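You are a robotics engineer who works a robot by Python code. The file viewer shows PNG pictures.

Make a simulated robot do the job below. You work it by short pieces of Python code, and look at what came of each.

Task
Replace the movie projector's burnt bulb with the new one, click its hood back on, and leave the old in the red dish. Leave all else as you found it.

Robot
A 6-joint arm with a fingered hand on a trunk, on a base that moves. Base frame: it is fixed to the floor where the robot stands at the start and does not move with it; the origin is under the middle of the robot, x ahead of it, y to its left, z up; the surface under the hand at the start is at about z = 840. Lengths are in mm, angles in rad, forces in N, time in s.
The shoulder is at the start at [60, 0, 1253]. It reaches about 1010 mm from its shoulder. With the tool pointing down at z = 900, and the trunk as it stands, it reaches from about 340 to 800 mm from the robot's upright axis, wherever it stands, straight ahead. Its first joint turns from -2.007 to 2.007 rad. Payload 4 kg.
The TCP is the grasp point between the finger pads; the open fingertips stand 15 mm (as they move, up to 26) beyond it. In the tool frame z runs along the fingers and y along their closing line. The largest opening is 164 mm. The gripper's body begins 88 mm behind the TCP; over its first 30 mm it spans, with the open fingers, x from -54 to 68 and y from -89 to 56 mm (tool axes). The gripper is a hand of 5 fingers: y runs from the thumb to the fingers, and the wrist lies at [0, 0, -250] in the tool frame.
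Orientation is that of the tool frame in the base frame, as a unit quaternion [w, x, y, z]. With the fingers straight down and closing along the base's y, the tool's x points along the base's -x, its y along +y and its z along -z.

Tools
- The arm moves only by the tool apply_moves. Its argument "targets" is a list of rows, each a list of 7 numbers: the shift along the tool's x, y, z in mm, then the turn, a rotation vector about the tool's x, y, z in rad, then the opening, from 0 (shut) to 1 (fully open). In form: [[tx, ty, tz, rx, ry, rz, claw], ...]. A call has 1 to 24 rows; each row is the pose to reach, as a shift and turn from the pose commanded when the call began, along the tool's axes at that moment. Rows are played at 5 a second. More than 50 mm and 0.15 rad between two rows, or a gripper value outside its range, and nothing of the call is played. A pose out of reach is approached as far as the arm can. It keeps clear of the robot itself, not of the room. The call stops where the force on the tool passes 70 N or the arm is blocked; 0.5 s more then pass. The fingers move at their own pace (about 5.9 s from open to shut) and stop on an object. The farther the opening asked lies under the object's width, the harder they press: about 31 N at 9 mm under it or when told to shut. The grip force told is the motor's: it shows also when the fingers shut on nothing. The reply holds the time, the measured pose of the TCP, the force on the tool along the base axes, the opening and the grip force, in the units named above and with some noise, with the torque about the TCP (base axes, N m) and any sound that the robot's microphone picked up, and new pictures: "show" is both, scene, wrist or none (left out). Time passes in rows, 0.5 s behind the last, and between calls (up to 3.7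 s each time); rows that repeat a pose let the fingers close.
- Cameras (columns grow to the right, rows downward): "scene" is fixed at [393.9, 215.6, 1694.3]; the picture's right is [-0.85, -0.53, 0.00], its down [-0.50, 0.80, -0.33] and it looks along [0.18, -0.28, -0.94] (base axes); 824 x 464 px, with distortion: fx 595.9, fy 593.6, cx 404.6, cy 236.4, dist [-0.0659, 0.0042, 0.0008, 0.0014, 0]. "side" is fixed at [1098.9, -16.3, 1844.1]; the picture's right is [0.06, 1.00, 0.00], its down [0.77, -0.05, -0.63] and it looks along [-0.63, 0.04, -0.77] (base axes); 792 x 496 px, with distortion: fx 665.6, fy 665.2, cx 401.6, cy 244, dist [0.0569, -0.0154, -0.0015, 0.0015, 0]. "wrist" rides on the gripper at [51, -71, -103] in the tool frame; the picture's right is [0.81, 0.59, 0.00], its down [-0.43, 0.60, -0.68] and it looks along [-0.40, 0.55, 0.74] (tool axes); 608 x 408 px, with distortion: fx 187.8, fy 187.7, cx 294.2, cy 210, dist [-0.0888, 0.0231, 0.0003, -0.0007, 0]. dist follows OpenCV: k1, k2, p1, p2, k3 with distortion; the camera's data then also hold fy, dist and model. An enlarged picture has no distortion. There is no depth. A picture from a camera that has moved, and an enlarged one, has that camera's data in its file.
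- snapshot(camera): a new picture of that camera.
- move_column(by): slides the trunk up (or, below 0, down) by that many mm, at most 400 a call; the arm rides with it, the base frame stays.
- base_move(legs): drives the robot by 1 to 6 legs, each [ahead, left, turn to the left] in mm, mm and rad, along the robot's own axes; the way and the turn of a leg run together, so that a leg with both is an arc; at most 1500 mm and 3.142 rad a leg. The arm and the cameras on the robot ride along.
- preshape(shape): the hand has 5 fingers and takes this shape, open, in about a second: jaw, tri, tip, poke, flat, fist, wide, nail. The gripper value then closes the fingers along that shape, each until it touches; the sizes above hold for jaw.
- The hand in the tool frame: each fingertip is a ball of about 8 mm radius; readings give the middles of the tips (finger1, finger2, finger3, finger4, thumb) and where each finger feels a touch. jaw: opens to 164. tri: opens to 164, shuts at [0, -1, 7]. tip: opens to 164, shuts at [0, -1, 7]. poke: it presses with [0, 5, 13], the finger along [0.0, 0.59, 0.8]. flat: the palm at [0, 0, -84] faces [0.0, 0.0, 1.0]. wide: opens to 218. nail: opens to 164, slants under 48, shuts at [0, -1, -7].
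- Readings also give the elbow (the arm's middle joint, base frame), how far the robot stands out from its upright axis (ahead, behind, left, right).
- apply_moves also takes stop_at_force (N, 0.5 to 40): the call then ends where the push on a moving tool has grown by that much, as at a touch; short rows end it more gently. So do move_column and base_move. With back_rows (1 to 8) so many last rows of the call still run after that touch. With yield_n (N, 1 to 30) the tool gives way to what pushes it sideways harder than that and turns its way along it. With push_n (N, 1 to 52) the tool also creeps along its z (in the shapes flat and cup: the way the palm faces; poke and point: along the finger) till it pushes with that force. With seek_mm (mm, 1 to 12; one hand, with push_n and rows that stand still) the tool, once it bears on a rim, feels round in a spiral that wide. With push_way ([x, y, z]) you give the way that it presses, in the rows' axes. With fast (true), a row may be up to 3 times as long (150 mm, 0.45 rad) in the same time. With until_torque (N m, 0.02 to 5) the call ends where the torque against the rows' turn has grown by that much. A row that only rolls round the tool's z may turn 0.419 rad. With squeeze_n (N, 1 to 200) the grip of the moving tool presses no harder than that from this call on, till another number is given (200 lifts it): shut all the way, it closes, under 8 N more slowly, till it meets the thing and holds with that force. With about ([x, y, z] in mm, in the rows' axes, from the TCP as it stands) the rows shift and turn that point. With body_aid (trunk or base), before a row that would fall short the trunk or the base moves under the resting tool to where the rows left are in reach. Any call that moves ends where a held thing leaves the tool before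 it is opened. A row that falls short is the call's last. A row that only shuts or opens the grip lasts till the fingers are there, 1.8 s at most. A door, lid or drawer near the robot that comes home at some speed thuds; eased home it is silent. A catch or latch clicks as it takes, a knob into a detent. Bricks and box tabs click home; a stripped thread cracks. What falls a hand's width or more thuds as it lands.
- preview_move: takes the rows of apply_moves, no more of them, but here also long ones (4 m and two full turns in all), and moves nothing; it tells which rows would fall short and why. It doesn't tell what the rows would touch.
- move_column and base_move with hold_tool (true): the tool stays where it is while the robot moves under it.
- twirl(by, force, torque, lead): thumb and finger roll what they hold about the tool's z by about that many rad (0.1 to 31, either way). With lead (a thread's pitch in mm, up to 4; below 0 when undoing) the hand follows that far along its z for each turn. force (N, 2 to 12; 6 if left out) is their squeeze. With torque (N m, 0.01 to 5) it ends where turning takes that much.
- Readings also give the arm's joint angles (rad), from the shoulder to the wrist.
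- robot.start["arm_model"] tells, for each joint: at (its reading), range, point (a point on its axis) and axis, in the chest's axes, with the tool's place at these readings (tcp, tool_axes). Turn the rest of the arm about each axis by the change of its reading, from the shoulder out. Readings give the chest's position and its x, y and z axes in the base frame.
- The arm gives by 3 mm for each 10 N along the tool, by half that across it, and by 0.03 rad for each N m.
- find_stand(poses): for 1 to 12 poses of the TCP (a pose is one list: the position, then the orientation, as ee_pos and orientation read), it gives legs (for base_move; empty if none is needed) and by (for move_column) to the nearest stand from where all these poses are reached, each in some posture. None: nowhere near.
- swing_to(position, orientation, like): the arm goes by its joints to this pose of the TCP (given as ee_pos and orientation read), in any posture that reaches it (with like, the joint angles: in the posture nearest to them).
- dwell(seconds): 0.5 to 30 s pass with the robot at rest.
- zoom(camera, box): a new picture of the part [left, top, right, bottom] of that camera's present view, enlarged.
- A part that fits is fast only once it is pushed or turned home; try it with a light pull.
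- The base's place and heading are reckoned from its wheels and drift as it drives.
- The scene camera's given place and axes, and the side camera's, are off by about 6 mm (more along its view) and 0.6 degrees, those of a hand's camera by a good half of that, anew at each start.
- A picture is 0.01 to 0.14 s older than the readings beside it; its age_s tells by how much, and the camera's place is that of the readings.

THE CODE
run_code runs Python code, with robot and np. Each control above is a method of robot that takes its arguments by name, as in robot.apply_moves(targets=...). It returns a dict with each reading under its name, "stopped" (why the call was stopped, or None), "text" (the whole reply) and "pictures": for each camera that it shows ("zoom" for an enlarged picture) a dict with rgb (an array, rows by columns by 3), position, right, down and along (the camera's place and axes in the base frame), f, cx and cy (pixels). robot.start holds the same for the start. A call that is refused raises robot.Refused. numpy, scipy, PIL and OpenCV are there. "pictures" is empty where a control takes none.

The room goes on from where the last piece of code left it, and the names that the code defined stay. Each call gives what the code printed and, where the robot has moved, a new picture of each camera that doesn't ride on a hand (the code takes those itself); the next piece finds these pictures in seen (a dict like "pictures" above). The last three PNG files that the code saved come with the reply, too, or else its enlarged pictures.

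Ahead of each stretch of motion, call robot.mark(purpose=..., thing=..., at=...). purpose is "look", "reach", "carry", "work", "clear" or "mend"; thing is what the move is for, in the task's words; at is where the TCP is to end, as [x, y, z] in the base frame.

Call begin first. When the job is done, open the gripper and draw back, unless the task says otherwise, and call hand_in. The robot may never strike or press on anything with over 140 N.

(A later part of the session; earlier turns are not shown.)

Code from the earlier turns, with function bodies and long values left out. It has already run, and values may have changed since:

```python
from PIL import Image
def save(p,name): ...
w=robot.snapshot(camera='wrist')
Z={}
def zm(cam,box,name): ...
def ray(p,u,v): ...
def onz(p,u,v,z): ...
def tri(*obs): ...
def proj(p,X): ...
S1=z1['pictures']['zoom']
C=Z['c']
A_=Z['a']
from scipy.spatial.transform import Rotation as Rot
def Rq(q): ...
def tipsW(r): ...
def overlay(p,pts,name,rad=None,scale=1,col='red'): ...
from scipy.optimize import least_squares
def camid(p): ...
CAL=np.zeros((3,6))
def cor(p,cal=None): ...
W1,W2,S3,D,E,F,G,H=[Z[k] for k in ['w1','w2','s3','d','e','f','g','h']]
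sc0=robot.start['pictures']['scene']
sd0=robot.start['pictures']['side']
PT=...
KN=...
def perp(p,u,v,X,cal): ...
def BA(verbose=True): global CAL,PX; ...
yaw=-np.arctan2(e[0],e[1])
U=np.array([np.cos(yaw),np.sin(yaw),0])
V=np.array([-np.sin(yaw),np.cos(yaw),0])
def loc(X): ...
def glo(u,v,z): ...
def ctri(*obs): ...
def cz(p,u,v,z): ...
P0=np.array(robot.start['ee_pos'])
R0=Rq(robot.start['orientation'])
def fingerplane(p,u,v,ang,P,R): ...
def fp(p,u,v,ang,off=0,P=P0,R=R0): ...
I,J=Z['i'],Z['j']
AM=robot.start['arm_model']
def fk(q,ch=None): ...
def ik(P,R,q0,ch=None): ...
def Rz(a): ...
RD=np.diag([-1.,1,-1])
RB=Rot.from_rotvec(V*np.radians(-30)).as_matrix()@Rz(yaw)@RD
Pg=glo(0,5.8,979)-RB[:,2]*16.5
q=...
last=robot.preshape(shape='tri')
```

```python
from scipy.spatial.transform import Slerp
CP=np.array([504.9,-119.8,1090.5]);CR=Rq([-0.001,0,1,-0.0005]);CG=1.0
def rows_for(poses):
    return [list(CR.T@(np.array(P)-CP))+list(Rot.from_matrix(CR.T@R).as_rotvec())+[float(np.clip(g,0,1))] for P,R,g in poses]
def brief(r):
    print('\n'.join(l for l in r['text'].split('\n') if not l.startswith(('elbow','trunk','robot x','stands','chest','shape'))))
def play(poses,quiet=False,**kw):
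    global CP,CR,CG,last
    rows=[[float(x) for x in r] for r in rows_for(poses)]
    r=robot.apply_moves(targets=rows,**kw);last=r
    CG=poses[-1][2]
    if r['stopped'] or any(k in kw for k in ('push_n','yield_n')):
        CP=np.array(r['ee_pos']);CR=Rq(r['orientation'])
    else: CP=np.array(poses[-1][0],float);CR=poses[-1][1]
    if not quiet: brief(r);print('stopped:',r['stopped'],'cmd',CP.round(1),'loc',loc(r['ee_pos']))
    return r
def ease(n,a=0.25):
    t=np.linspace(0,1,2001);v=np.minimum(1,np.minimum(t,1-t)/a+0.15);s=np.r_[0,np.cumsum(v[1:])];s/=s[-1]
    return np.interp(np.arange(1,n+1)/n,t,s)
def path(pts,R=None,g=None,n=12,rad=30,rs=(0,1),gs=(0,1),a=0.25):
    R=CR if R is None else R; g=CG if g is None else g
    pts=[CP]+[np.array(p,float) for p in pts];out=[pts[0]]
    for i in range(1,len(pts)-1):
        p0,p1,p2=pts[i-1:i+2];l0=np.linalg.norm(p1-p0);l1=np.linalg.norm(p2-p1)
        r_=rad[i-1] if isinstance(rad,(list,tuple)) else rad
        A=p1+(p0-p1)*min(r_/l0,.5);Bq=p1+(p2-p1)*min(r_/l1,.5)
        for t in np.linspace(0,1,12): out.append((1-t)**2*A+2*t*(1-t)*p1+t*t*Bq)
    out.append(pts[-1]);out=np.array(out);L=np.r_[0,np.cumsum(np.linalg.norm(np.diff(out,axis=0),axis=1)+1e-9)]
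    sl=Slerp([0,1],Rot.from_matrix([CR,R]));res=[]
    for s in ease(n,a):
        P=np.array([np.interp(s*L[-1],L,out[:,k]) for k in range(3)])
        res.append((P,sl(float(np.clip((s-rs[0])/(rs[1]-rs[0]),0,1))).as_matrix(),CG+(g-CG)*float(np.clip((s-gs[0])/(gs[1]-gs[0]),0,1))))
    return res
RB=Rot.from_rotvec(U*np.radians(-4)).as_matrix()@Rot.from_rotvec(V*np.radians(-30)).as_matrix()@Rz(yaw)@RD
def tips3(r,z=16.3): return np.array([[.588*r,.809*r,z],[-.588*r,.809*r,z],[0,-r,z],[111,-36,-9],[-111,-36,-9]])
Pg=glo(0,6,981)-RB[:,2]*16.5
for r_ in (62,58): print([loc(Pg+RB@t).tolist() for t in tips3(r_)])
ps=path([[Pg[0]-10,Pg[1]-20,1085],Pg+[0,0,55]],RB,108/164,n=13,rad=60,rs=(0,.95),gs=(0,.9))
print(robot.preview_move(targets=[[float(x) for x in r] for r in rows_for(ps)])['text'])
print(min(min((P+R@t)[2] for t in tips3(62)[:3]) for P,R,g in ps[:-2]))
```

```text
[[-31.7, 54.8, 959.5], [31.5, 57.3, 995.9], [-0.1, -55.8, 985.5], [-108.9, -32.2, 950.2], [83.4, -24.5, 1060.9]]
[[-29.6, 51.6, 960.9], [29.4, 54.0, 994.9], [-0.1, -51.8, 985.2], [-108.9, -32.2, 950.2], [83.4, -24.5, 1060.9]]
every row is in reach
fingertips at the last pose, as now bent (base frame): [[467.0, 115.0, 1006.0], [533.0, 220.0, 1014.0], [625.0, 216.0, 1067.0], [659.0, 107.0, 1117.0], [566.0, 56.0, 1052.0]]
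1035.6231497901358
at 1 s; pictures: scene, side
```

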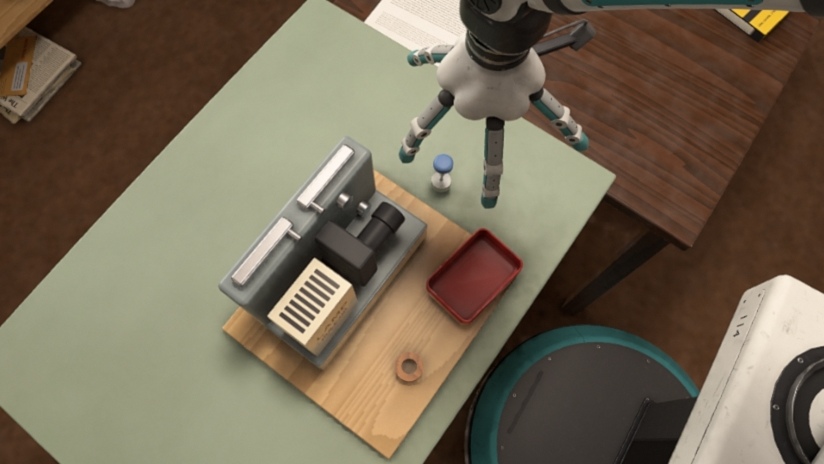

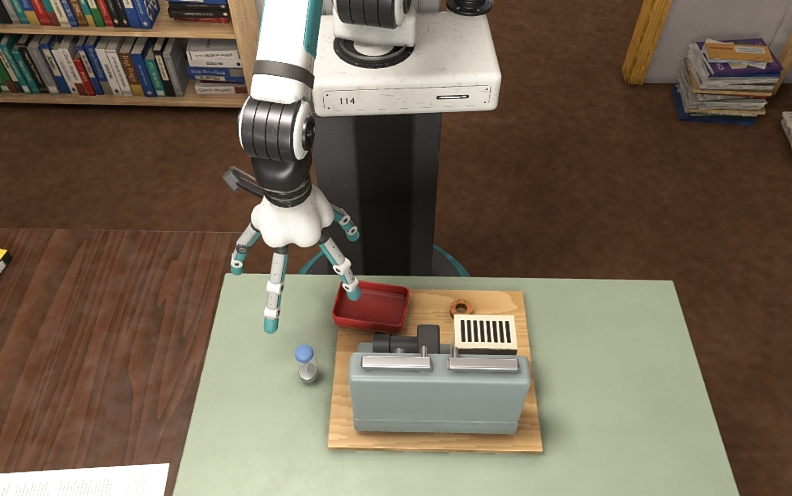

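```python
robot.mark(purpose='reach',thing="projector's hood",at=Pg.round(0).tolist())
r1=play(ps)
def ws(name,scale=2):
    p=robot.snapshot(camera='wrist')['pictures']['wrist'];Z[name]=p
    im=Image.fromarray(np.asarray(p['rgb']).astype(np.uint8));im.resize((im.width*scale,im.height*scale),Image.BICUBIC).save(name+'.png');return p
ws('w3')
print([loc(t).tolist() for t in tipsW(last)])
def zat(cam,X,half,name,scale=1):
    base={'scene':sc0,'side':sd0}.get(cam) or robot.snapshot(camera='wrist')['pictures']['wrist']
    u,v=proj(cor(base),X)[0];h_,w_=base['rgb'].shape[:2];hv=half*h_/w_
    u=np.clip(u,half,w_-half);v=np.clip(v,hv,h_-hv)
    p=zm(cam,[int(round(u-half)),int(round(v-hv)),int(round(u+half)),int(round(v+hv))],name)
    if scale!=1:
        im=Image.open(name+'.png');im.resize((im.width*scale,im.height*scale),Image.BICUBIC).save(name+'.png')
    return p
p=zat('side',glo(0,0,1030),90,'sd2');overlay(cor(p),tipsW(last),'sd2.png',8,2)
```

```text
time: 4.7
ee_pos: [570.2, 144.0, 1052.9]
orientation: [0.26, 0.03, 0.964, -0.043]
ft_force: [-0.3, 0.1, 0.3]
moment: [-0.01, 0.01, -0.03]
finger_gap: 107.5
finger_force: 0.1
fingertips: [[112.8, -37.7, -11.3], [35.3, 49.8, 6.8], [-36.4, 50.5, 6.8], [-113.2, -37.4, -11.1], [-0.5, -61.9, 7.1]]
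joint angles: [-0.41, 0.332, 0.0, 2.185, -1.049, 0.337, -0.141]
joints allow a turn about the tool's z of: [3.142, -2.793]
stopped: None cmd [ 571.   147.  1050.3] loc [  -8.8    3.9 1052.9]
[[-111.9, -36.8, 1008.3], [-35.8, 52.0, 1025.9], [26.1, 55.1, 1062.0], [83.3, -29.0, 1122.0], [-4.8, -58.3, 1051.2]]
at 5 s; pictures: scene, side, w3.png, sd2.png
```

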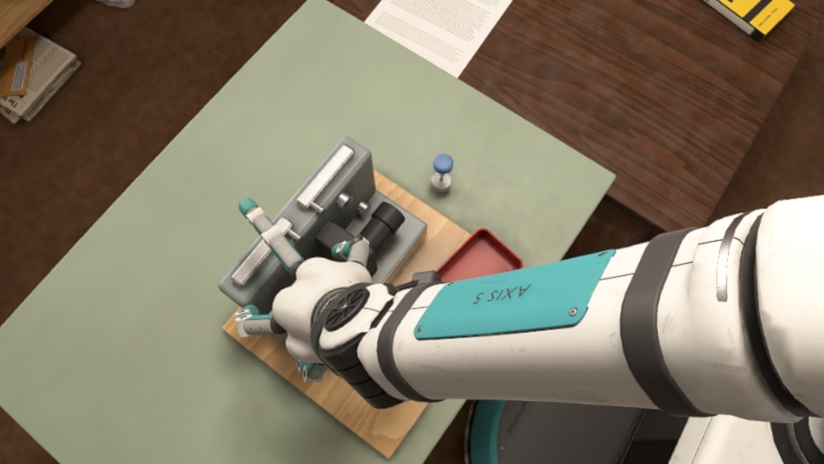

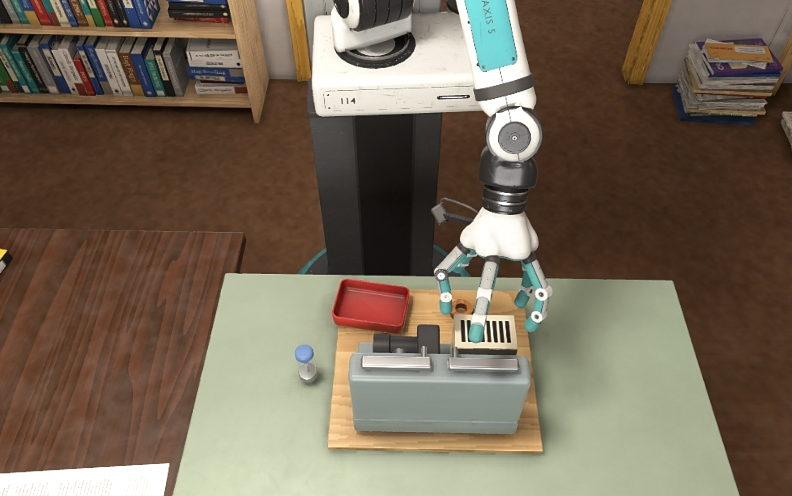

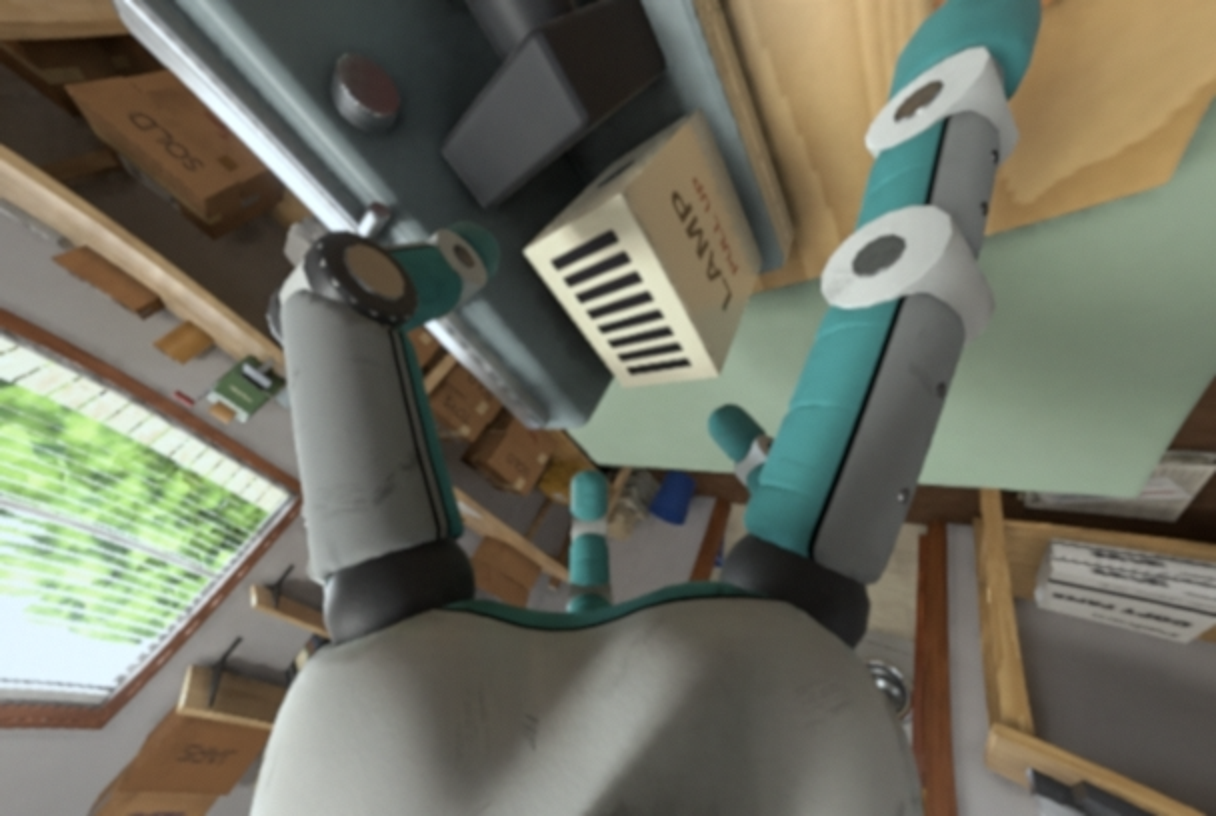

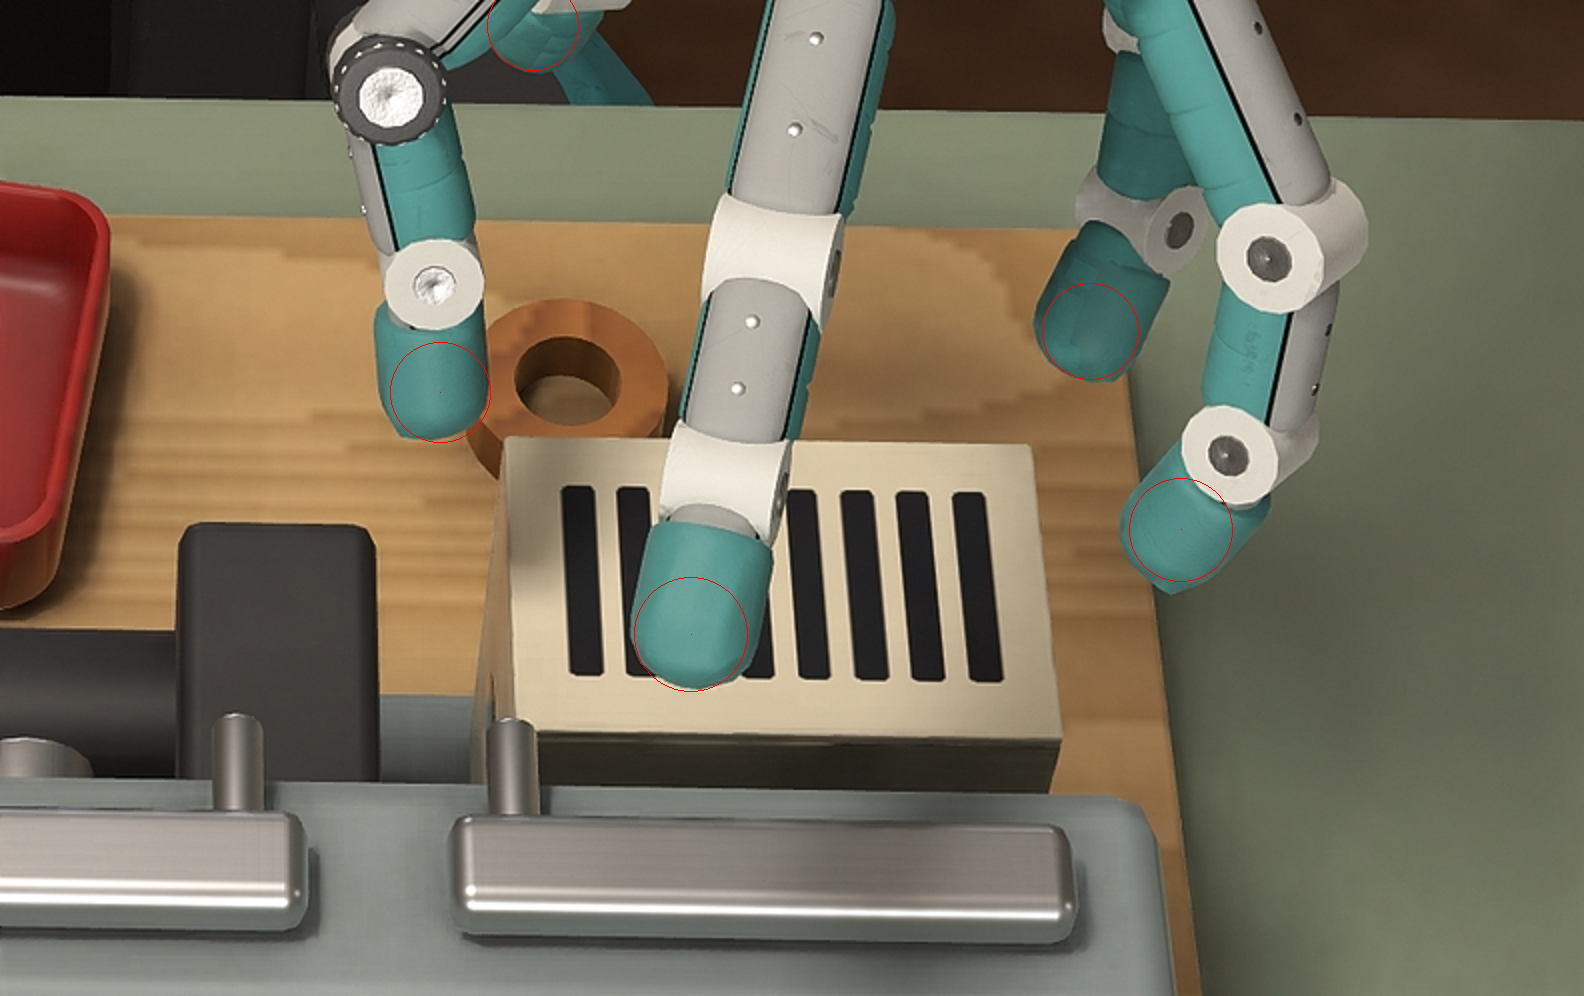

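```python
rr=robot.snapshot(camera='wrist');print(rr['text'],rr.keys())
def toolpose(p):
    Rc=np.stack([p['right'],p['down'],p['along']],1);R=Rc@RTC.T
    R=Rot.from_matrix(R).as_matrix()
    return np.array(p['position'])-R@TC,R
w0=w['pictures']['wrist'];RTC=R0.T@np.stack([w0['right'],w0['down'],w0['along']],1);TC=R0.T@(w0['position']-P0);print(TC)
for i in range(4): print(toolpose(robot.snapshot(camera='wrist')['pictures']['wrist'])[0].round(1))
def zm2(cam,box,name,scale=2):
    p=zm(cam,box,name);im=Image.open(name+'.png');im.resize((im.width*scale,im.height*scale),Image.BICUBIC).save(name+'.png');return p
zm2('wrist',[205,45,440,202],'w4')
zm2('wrist',[210,0,380,114],'w5')
zm2('wrist',[270,180,400,267],'w6')
```

```text
taken dict_keys(['stopped', 'text', 'taken', 'pictures'])
[  51.50789719  -71.7        -103.8971921 ]
[ 571.7  144.3 1054.1]
[ 571.7  144.3 1054.1]
[ 571.7  144.3 1054.1]
[ 571.7  144.3 1054.1]
at 5 s; pictures: w4.png, w5.png, w6.png
```

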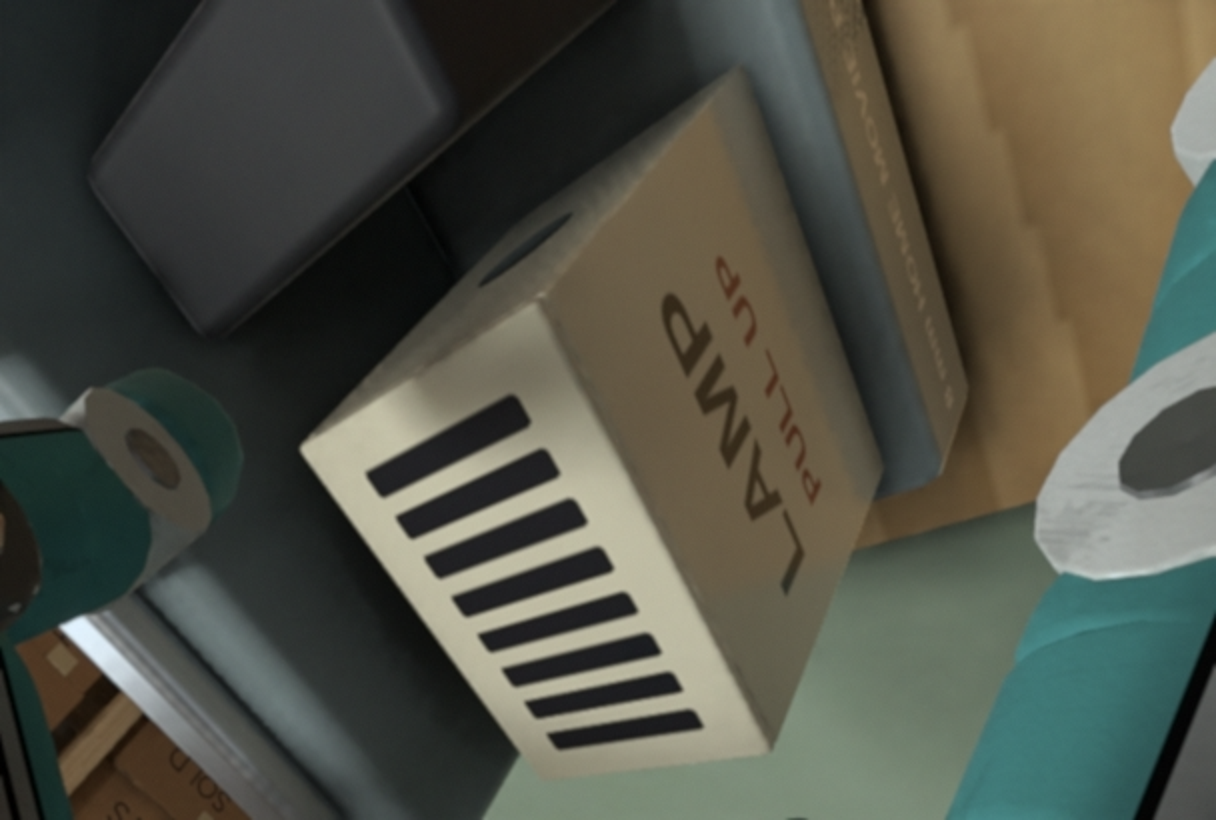

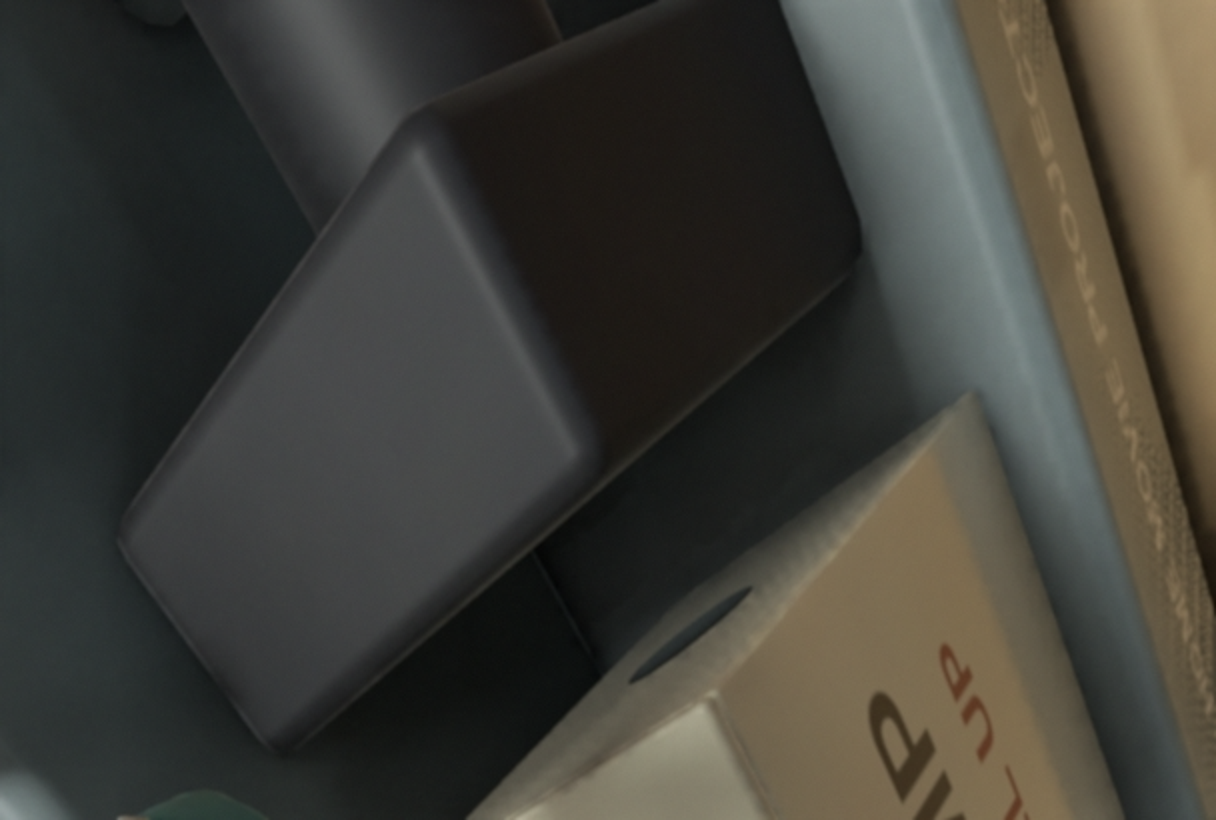

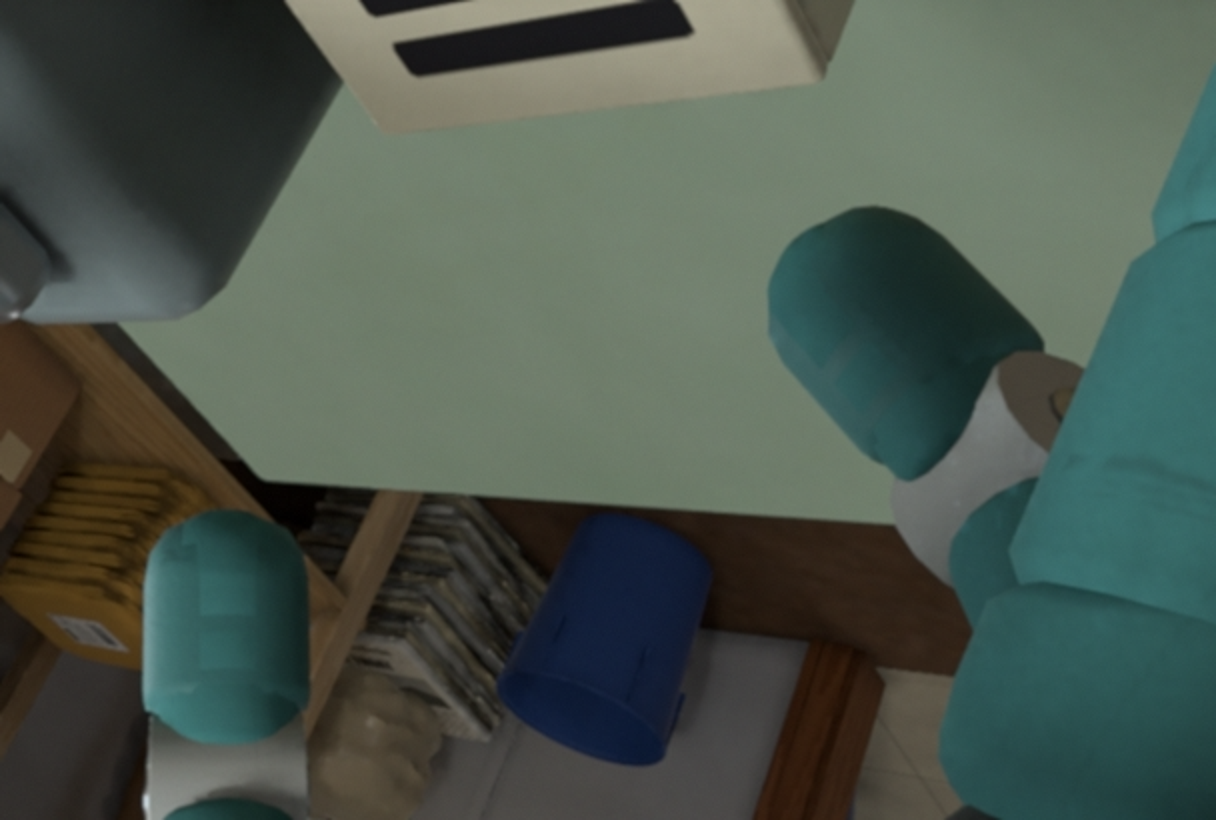

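```python
W4,W5,W6,SD2=Z['w4'],Z['w5'],Z['w6'],Z['sd2']
def h2(p,u,v): return (p,(u+.5)/2-.5,(v+.5)/2-.5)
PT['h_a'].append(h2(W4,299,447));PT['h_b'].append(h2(W4,542,295));PT['h_c'].append(h2(W4,772,753));PT['h_d'].append(h2(W4,540,781))
PT['h_b0'].append(h2(W4,738,65));PT['h_c0']=[h2(W4,884,472),(A_,245,389)]
T1=tipsW(r1)
KN+=[h2(SD2,434,385)+(T1[4],),h2(SD2,692,628)+(T1[3],),h2(SD2,1178,533)+(T1[2],),h2(SD2,1091,326)+(T1[1],),
     h2(W6,226,590)+(T1[2],),h2(W6,857,293)+(T1[1],)]
BA()
HC=np.mean([PX[k] for k in ['h_a','h_b','h_c','h_d']],0)
e=(PX['h_c']-PX['h_b'])+(PX['h_d']-PX['h_a']); print(HC,np.degrees(-np.arctan2(e[0],e[1])))
e=PX['board_fl']-PX['board_fr'];print(np.degrees(-np.arctan2(e[0],e[1])))
for k in PX: print(k,loc(PX[k]))
print('gate',[loc(cz(*h2(W5,450,620),z)) for z in (980,984,987)],loc(cz(*h2(W5,862,250),906)), 'wall foot',loc(cz(*h2(W5,570,615),906)))
```

```text
[[-3.2914 -1.2827  2.5089 -0.0056  0.0006  0.0153]
 [-0.2723 -0.9377  9.6332  0.0019  0.0016  0.0004]
 [ 0.5267  0.5024 -3.9163 -0.006   0.0001 -0.0012]]
h_a [ 603.9   93.6 1002.8] [0.4, 0.3, 0.2, 0.2]
h_b [ 546.8   98.1 1002. ] [1.0, 0.2, 0.1, 0.6]
h_c [ 554.2  186.6 1002.9] [0.5, 0.2, 0.2, 0.3]
h_d [ 611.4  181.9 1003.1] [0.4, 0.2, 0.3, 0.5]
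bulbtop [ 550.1 -134.1  924.5] [0.6, 0.3, 0.5]
collar [ 550.2 -134.9  863.6] [0.5, 0.3, 0.4]
ring [446.3 130.8 867.8] [0.1, 0.1]
pin [ 622.2   88.7 1036.1] [0.0, 0.0]
board_fr [ 675.8 -101.5  852.4] [0.2, 0.2]
board_fl [703.3 223.5 851.8] [0.1, 0.1]
board_nl [408.4 247.5 854.7] [0.3, 0.3]
table_nr [ 322.  -295.5  839.9] [0.2, 0.2]
h_b0 [546.9  98.3 908.6] [0.2, 0.3, 0.1]
h_c0 [553.9 186.8 907.6] [0.3, 0.3]
[[0.1, 0.2, -0.1], [-0.1, -0.7, 0.3], [0.4, -0.6, 0.3], [1.1, 0.3, -0.1], [0.4, 0.8, -0.5], [-1.1, 1.1, 0.5], [-0.3, -0.6, 0.2], [-0.0, -0.1, 0.0], [0.9, 0.6, -0.5], [0.5, -0.5, -0.4], [-0.6, -0.1, 0.4], [0.5, -0.8, -0.6], [-0.7, 0.2, -1.2], [-0.2, 0.5, 0.4]]
[ 579.07317974  140.01503354 1002.71080907] -4.783768465379597
-4.839786538688015
h_a [  28.4  -44.3 1002.8]
h_b [ -28.8  -44.4 1002. ]
h_c [ -28.5   44.4 1002.9]
h_d [  28.9   44.3 1003.1]
bulbtop [  -7.2 -275.6  924.5]
collar [  -7.  -276.4  863.6]
ring [-131.7  -19.7  867.8]
pin [  47.1  -47.8 1036.1]
board_fr [ 115.6 -233.1  852.4]
board_fl [117.3  93.  851.8]
board_nl [-178.7   93.6  854.7]
table_nr [-221.8 -454.5  839.9]
h_b0 [-28.8 -44.1 908.6]
h_c0 [-28.8  44.6 907.6]
gate [array([ 13.5, -64.8, 980. ]), array([ 10.1, -64.8, 984. ]), array([  7.6, -64.8, 987. ])] [-21. -66. 906.] wall foot [ 50.3 -52.7 906. ]
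at 5 s; pictures: none, as the robot has not moved
```

```python
yaw=np.radians(-4.78);U=np.array([np.cos(yaw),np.sin(yaw),0]);V=np.array([-np.sin(yaw),np.cos(yaw),0])
RB=Rot.from_rotvec(U*np.radians(-5)).as_matrix()@Rot.from_rotvec(V*np.radians(-31)).as_matrix()@Rz(yaw)@RD
# make both fingers meet the end face together
for it in range(3):
    t=(RB@tips3(57.5,7).T).T;d=t[1]-t[0];RB=Rz(-np.arctan2(d@V,d@U))@RB
t=(RB@tips3(57.5,7).T).T
Pg=glo(0,53,977)-(t[0]+t[1])/2
for r_ in (62,57.5): print([loc(Pg+RB@t).tolist() for t in tips3(r_,7)])
print(Pg, Rot.from_matrix(Rq(last['orientation'])@CR.T).as_rotvec())
CP=np.array([570.8,145.0,1052.8])
r2=play(path([Pg+V*1+[0,0,18]],RB,n=6))
print([loc(t).tolist() for t in tipsW(last)],Rot.from_matrix(Rq(last['orientation'])@CR.T).as_rotvec())
ws('w7');zat('side',glo(0,0,1000),70,'sd3',2)
```

```text
[[-31.1, 56.6, 958.0], [31.5, 56.6, 995.4], [-5.7, -55.0, 986.5], [-107.7, -27.5, 940.9], [82.8, -27.5, 1054.8]]
[[-29.0, 53.0, 959.7], [29.0, 53.0, 994.3], [-5.4, -50.5, 986.1], [-107.7, -27.5, 940.9], [82.8, -27.5, 1054.8]]
[573.71704258 147.92256648 987.03160591] [ 0.00194898 -0.00615891 -0.0007998 ]
time: 6.3
ee_pos: [572.8, 150.6, 1004.1]
orientation: [0.263, 0.053, 0.961, -0.058]
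ft_force: [0.6, -0.7, -0.8]
moment: [0.0, -0.01, -0.01]
finger_gap: 107.5
finger_force: 0.1
fingertips: [[112.8, -37.7, -11.3], [35.3, 49.8, 6.8], [-36.4, 50.5, 6.8], [-113.2, -37.4, -11.1], [-0.5, -61.9, 7.1]]
joint angles: [-0.445, 0.468, 0.0, 2.155, -1.34, 0.36, 0.234]
joints allow a turn about the tool's z of: [2.793, -3.142]
stopped: None cmd [ 573.8  148.9 1005. ] loc [  -7.1   10.  1004.1]
[[-111.6, -26.4, 959.1], [-31.5, 58.9, 976.0], [30.1, 59.6, 1012.7], [82.6, -26.1, 1074.7], [-6.2, -52.3, 1003.5]] [0.00360261 0.00070626 0.0022595 ]
at 6 s; pictures: scene, side, w7.png, sd3.png
```

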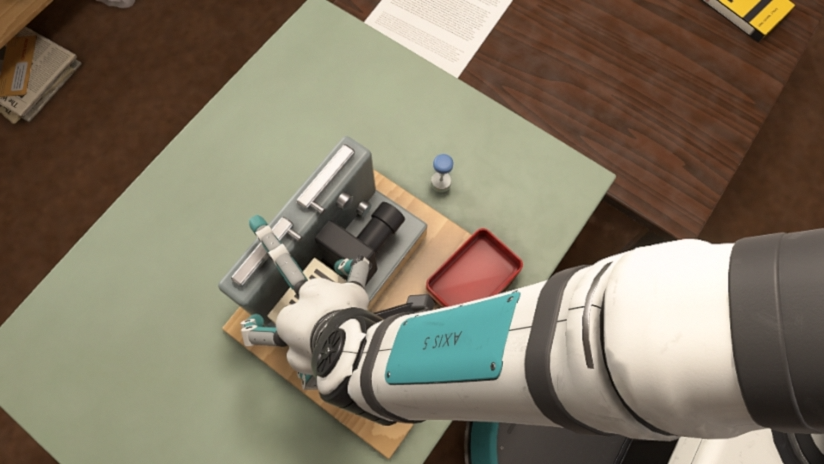

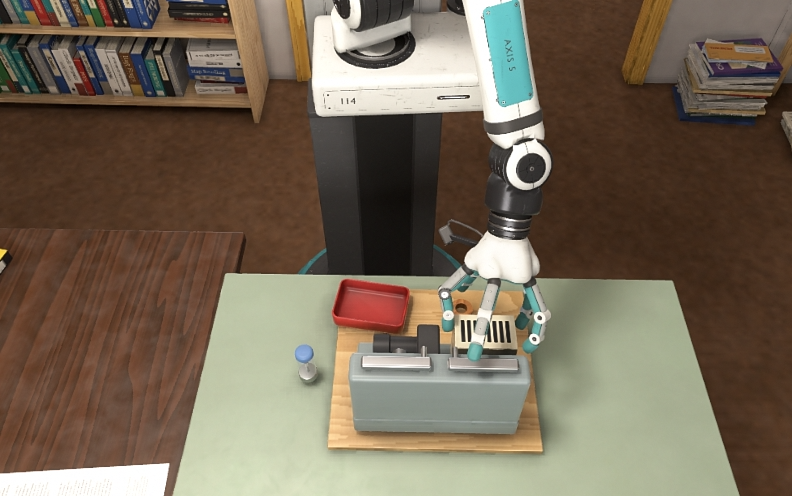

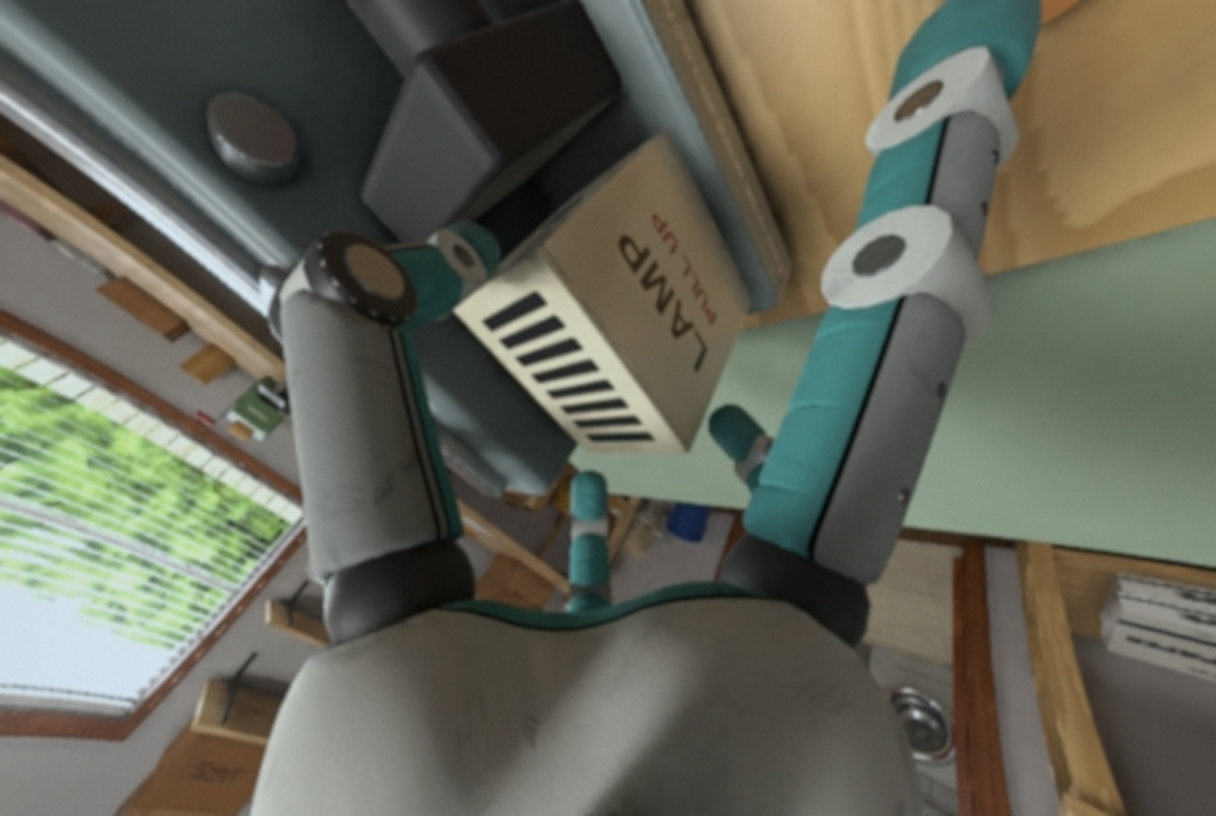

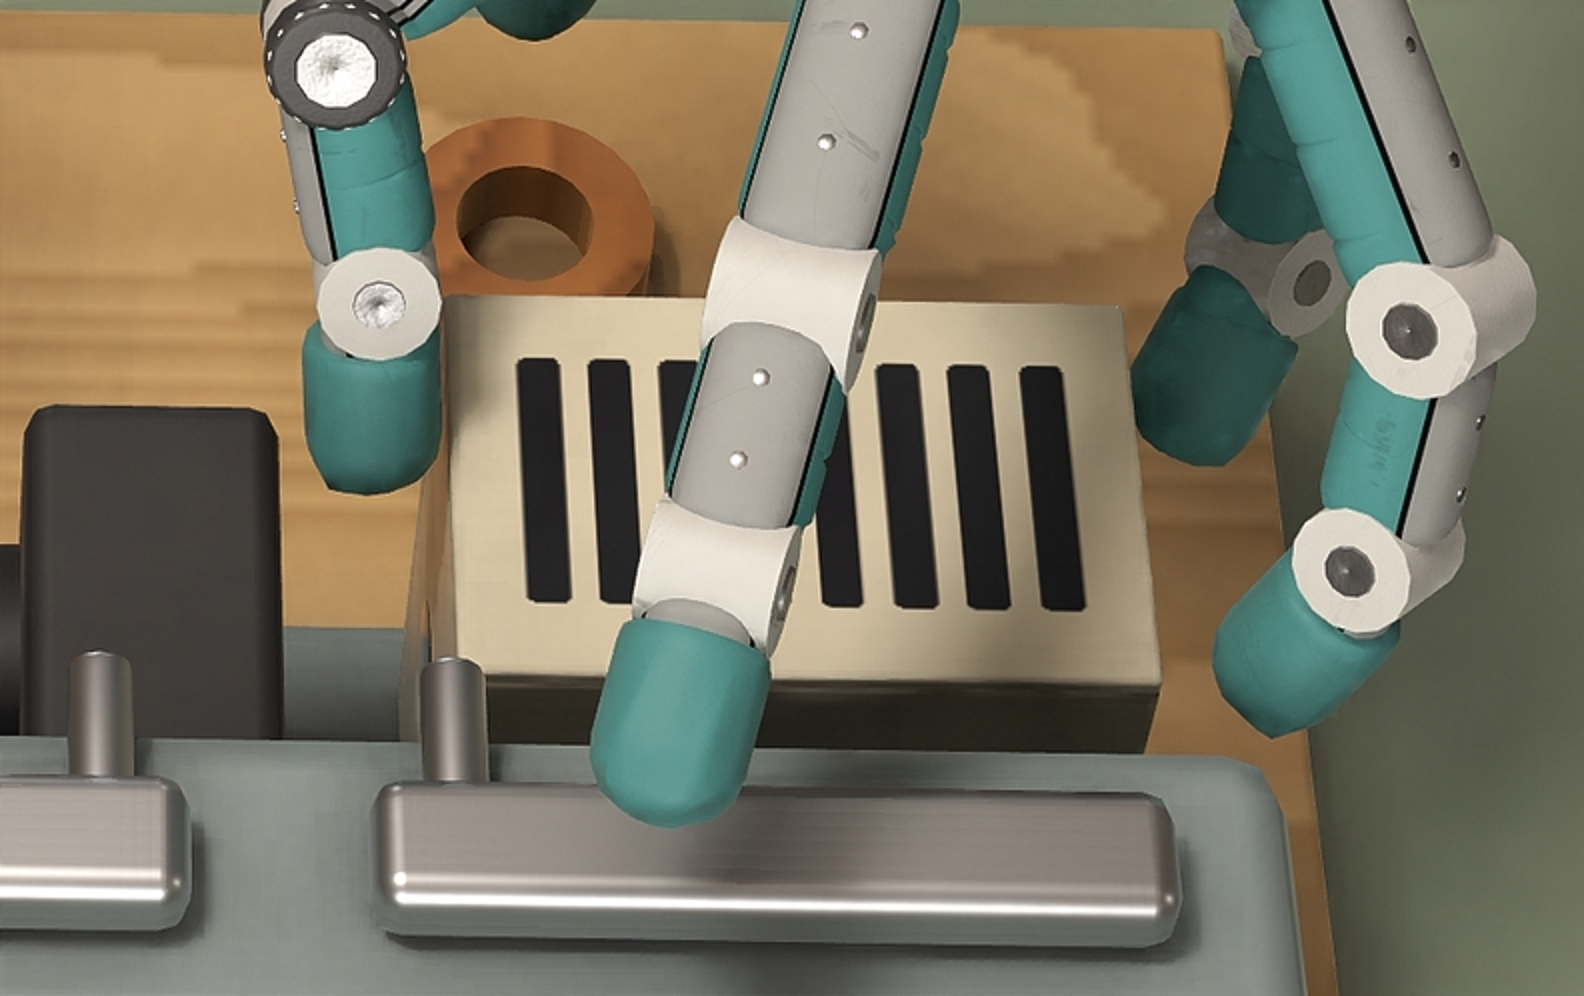

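```python
Pg2=Pg-V*1.6+U*0.6+[0,0,0.5]
ps=path([Pg2+[0,0,13],Pg2],n=5,rad=4)
ps+= [(Pg2,RB,98/164),(Pg2,RB,86/164),(Pg2,RB,86/164),(Pg2,RB,86/164)]
r3=play(ps)
print([loc(t).tolist() for t in tipsW(last)],Rot.from_matrix(Rq(last['orientation'])@CR.T).as_rotvec())
zm2('wrist',[170,55,460,250],'w8');zat('side',glo(0,0,1000),70,'sd4',2)
```

```text
time: 9.4
ee_pos: [574.8, 147.1, 986.6]
orientation: [0.267, 0.053, 0.96, -0.06]
ft_force: [0.8, -1.1, 0.9]
mean force: [0.64, -0.35, 0.86]
moment: [-0.02, -0.14, 0.04]
finger_gap: 92.9
finger_force: 25.0
fingertips: [[97.4, -31.1, 2.4], [29.8, 45.1, 5.7], [-30.6, 44.8, 6.4], [-102.5, -32.9, -2.1], [0.3, -54.7, 5.0]]
touch: [-, [30.4, 39.6, 6.0], [-30.3, 40.5, 6.1], [-99.5, -32.6, 3.0], [0.7, -50.9, 5.5]]
joint angles: [-0.44, 0.51, 0.0, 2.154, -1.461, 0.353, 0.356]
joints allow a turn about the tool's z of: [2.618, -3.316]
heard: pop
stopped: None cmd [574.2 146.3 987.5] loc [ -4.8   6.7 986.6]
[[-88.4, -24.6, 936.7], [-25.1, 51.0, 962.4], [26.9, 50.7, 993.2], [80.0, -25.7, 1044.5], [-5.3, -48.2, 987.0]] [-0.00079426 -0.00729941  0.00157772]
at 9 s; pictures: scene, side, w8.png, sd4.png
```

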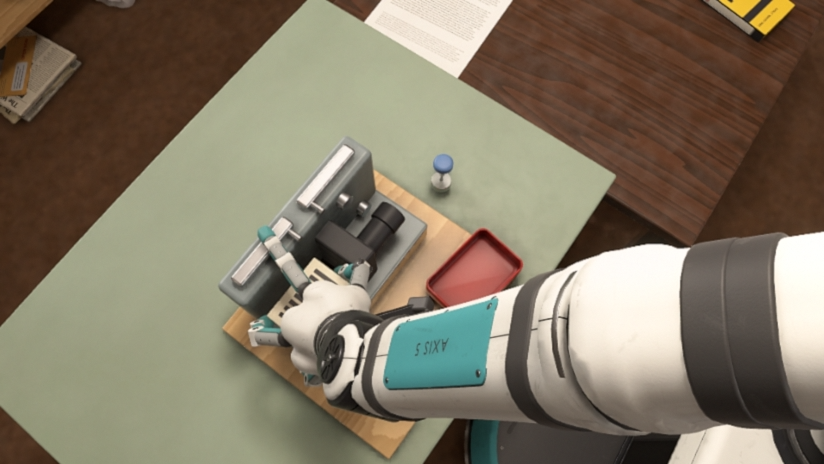

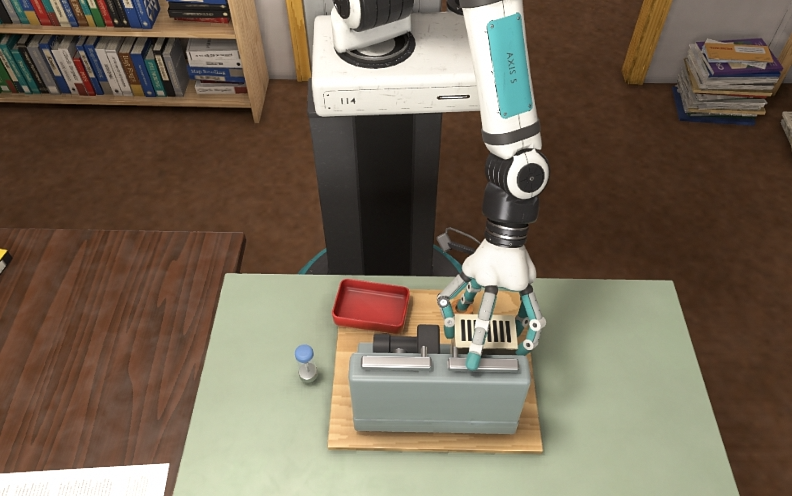

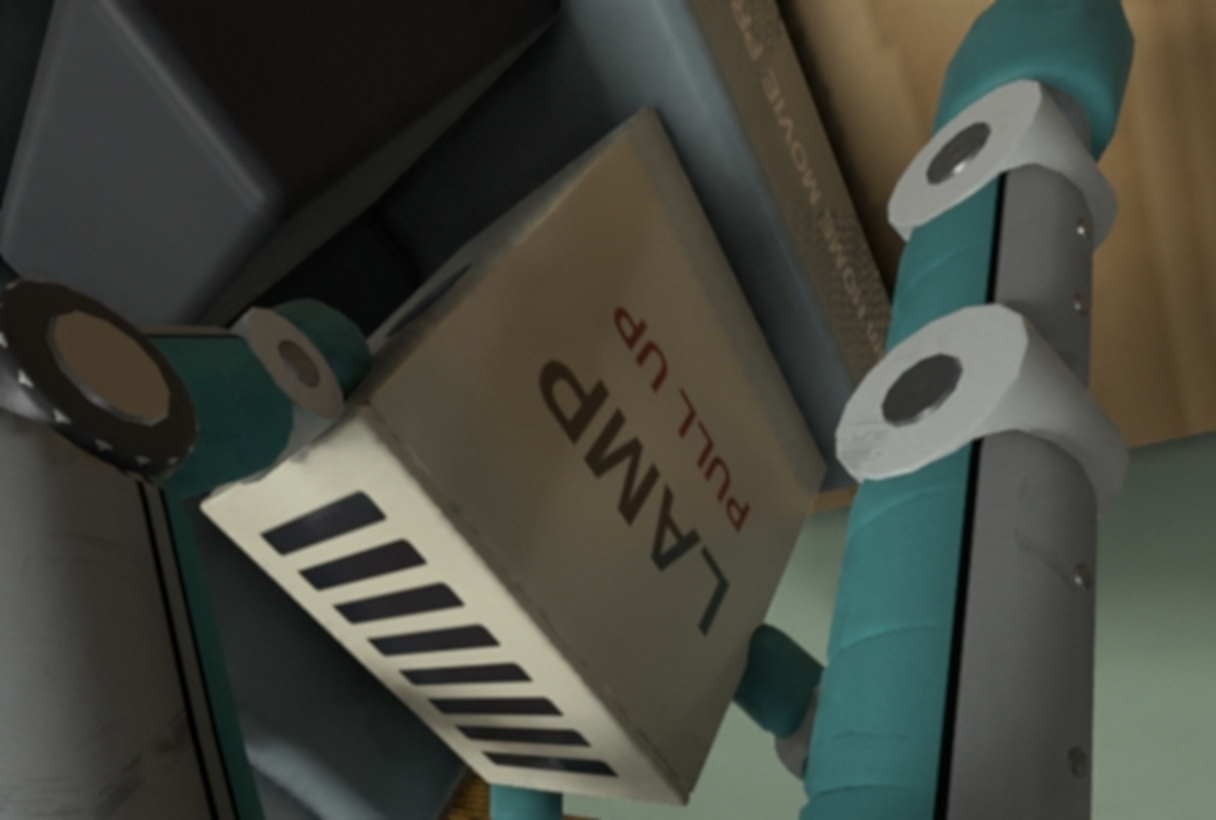

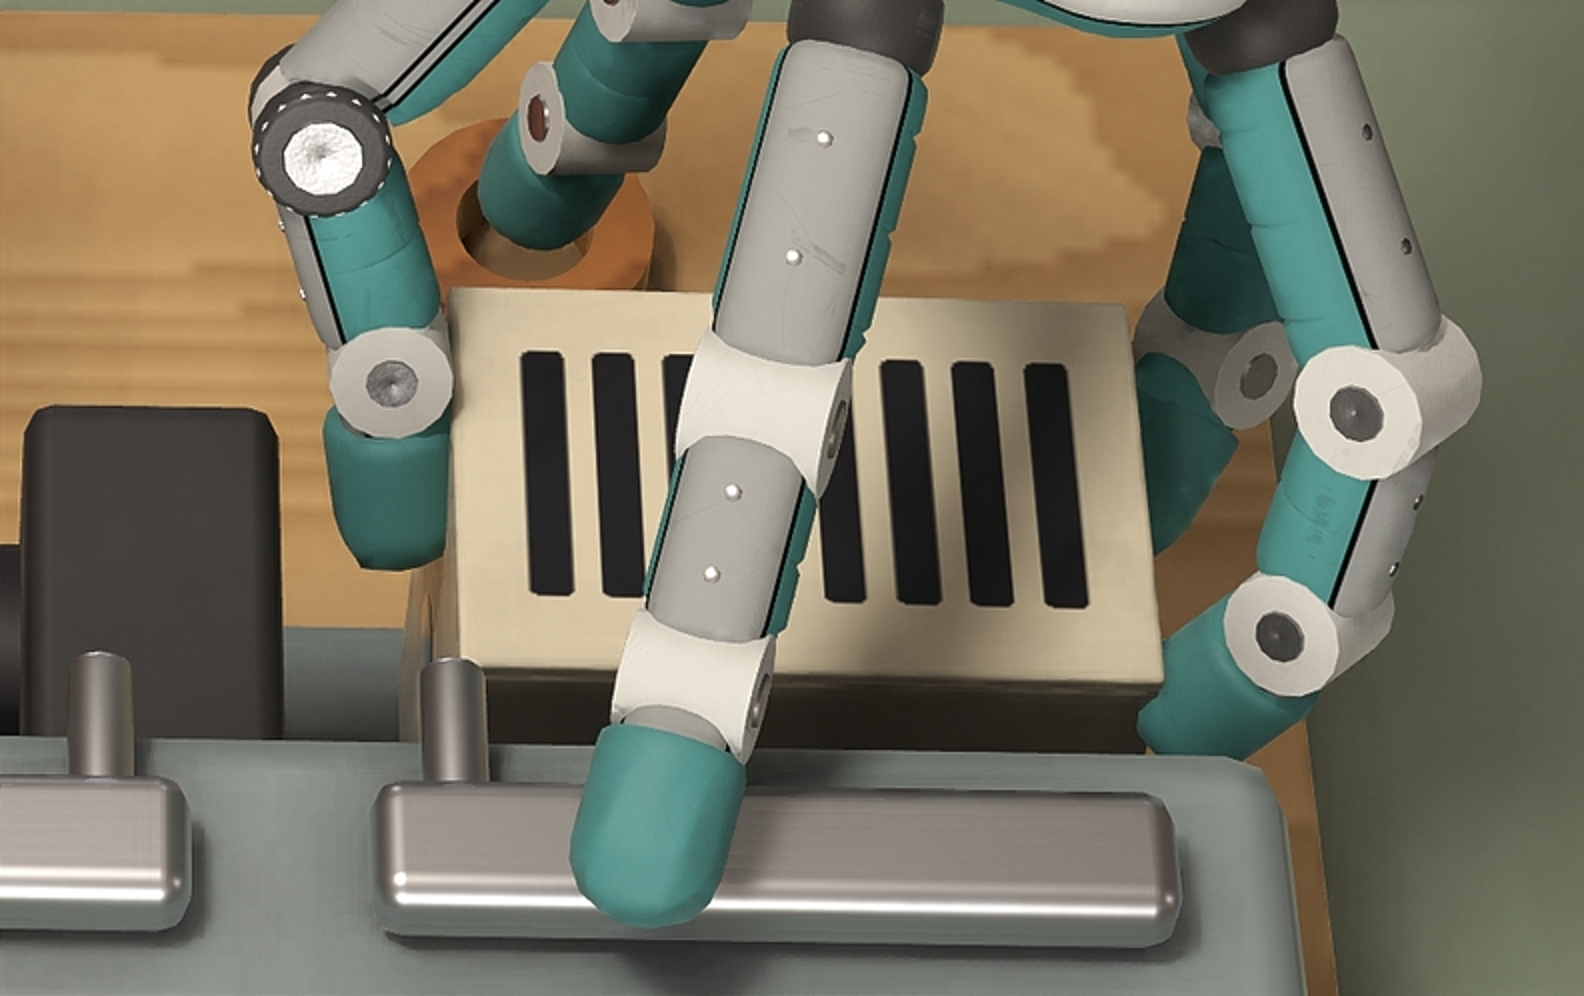

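```python
W8=Z['w8'];SD4=Z['sd4']
HM={'a':[28.7,-44.4,0],'b':[-28.7,-44.4,0],'c':[-28.7,44.4,0],'d':[28.7,44.4,0],'b0':[-28.7,-44.4,-94.6],'c0':[-28.7,44.4,-94.6],'a0':[28.7,-44.4,-94.6],'d0':[28.7,44.4,-94.6]}
def hoodfit(obs,P0_=None):
    def f(x):
        R=Rz(yaw)@Rot.from_rotvec(x[3:]).as_matrix()
        return np.concatenate([perp(*o,x[:3]+R@np.array(HM[k]),CAL) for k,o in obs])
    s=least_squares(f,np.r_[HC if P0_ is None else P0_,0,0,0]);x=s.x
    R=Rz(yaw)@Rot.from_rotvec(x[3:]).as_matrix()
    print('top',loc(x[:3]),'bottom',loc(x[:3]+R@[0,0,-94.6]),'rot(u,v,z) deg',np.degrees(x[3:]).round(2),'res',np.linalg.norm(s.fun.reshape(-1,3),axis=1).round(1))
    return x[:3],R
hf0=hoodfit([('a',h2(W8,199,505)),('b',h2(W8,365,404)),('c',h2(W8,688,805)),('b0',h2(W8,648,104)),('c0',h2(W8,827,470)),('b',h2(SD4,450,286)),('c',h2(SD4,1127,304)),('d',h2(SD4,1167,682))])
robot.mark(purpose='work',thing="projector's hood",at=(Pg2+[0,0,100]).round().tolist())
ps=[(Pg2+[0,0,h_],RB,CG) for h_ in (1.5,4,8,13,20,29,40,52,65,78,89,96,100)]
r4=play(ps)
print([loc(t).tolist() for t in tipsW(last)],Rot.from_matrix(Rq(last['orientation'])@CR.T).as_rotvec())
zm2('wrist',[170,55,460,250],'w9');zat('side',glo(0,0,1040),80,'sd5',2);ws('w10')
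```

```text
top [  -1.2    0.8 1002.4] bottom [ -0.3  -0.1 907.8] rot(u,v,z) deg [-0.57 -0.53 -0.36] res [0.6 0.8 0.9 0.4 0.8 0.3 0.  0.3]
time: 12.5
ee_pos: [573.4, 148.0, 1086.7]
orientation: [0.265, 0.053, 0.961, -0.059]
ft_force: [1.0, -0.2, -0.8]
moment: [-0.01, -0.01, 0.01]
finger_gap: 93.6
finger_force: 26.7
fingertips: [[97.4, -31.1, 2.4], [30.9, 44.1, 6.0], [-31.5, 43.7, 5.6], [-98.7, -32.0, 1.3], [-0.1, -56.0, 6.0]]
touch: [-, [31.1, 39.0, 6.2], [-30.9, 39.5, 7.6], -, [-0.5, -52.2, 6.6]]
joint angles: [-0.44, 0.276, 0.0, 2.155, -0.925, 0.44, -0.222]
joints allow a turn about the tool's z of: [3.142, -2.793]
stopped: None cmd [ 574.2  146.3 1087.5] loc [  -6.3    7.5 1086.7]
[[-90.1, -23.8, 1037.1], [-27.5, 50.7, 1061.9], [25.7, 50.4, 1094.4], [77.3, -24.4, 1139.2], [-6.0, -48.8, 1086.4]] [ 0.00146331 -0.00303192  0.00197131]
at 13 s; pictures: scene, side, w9.png, sd5.png, w10.png
```

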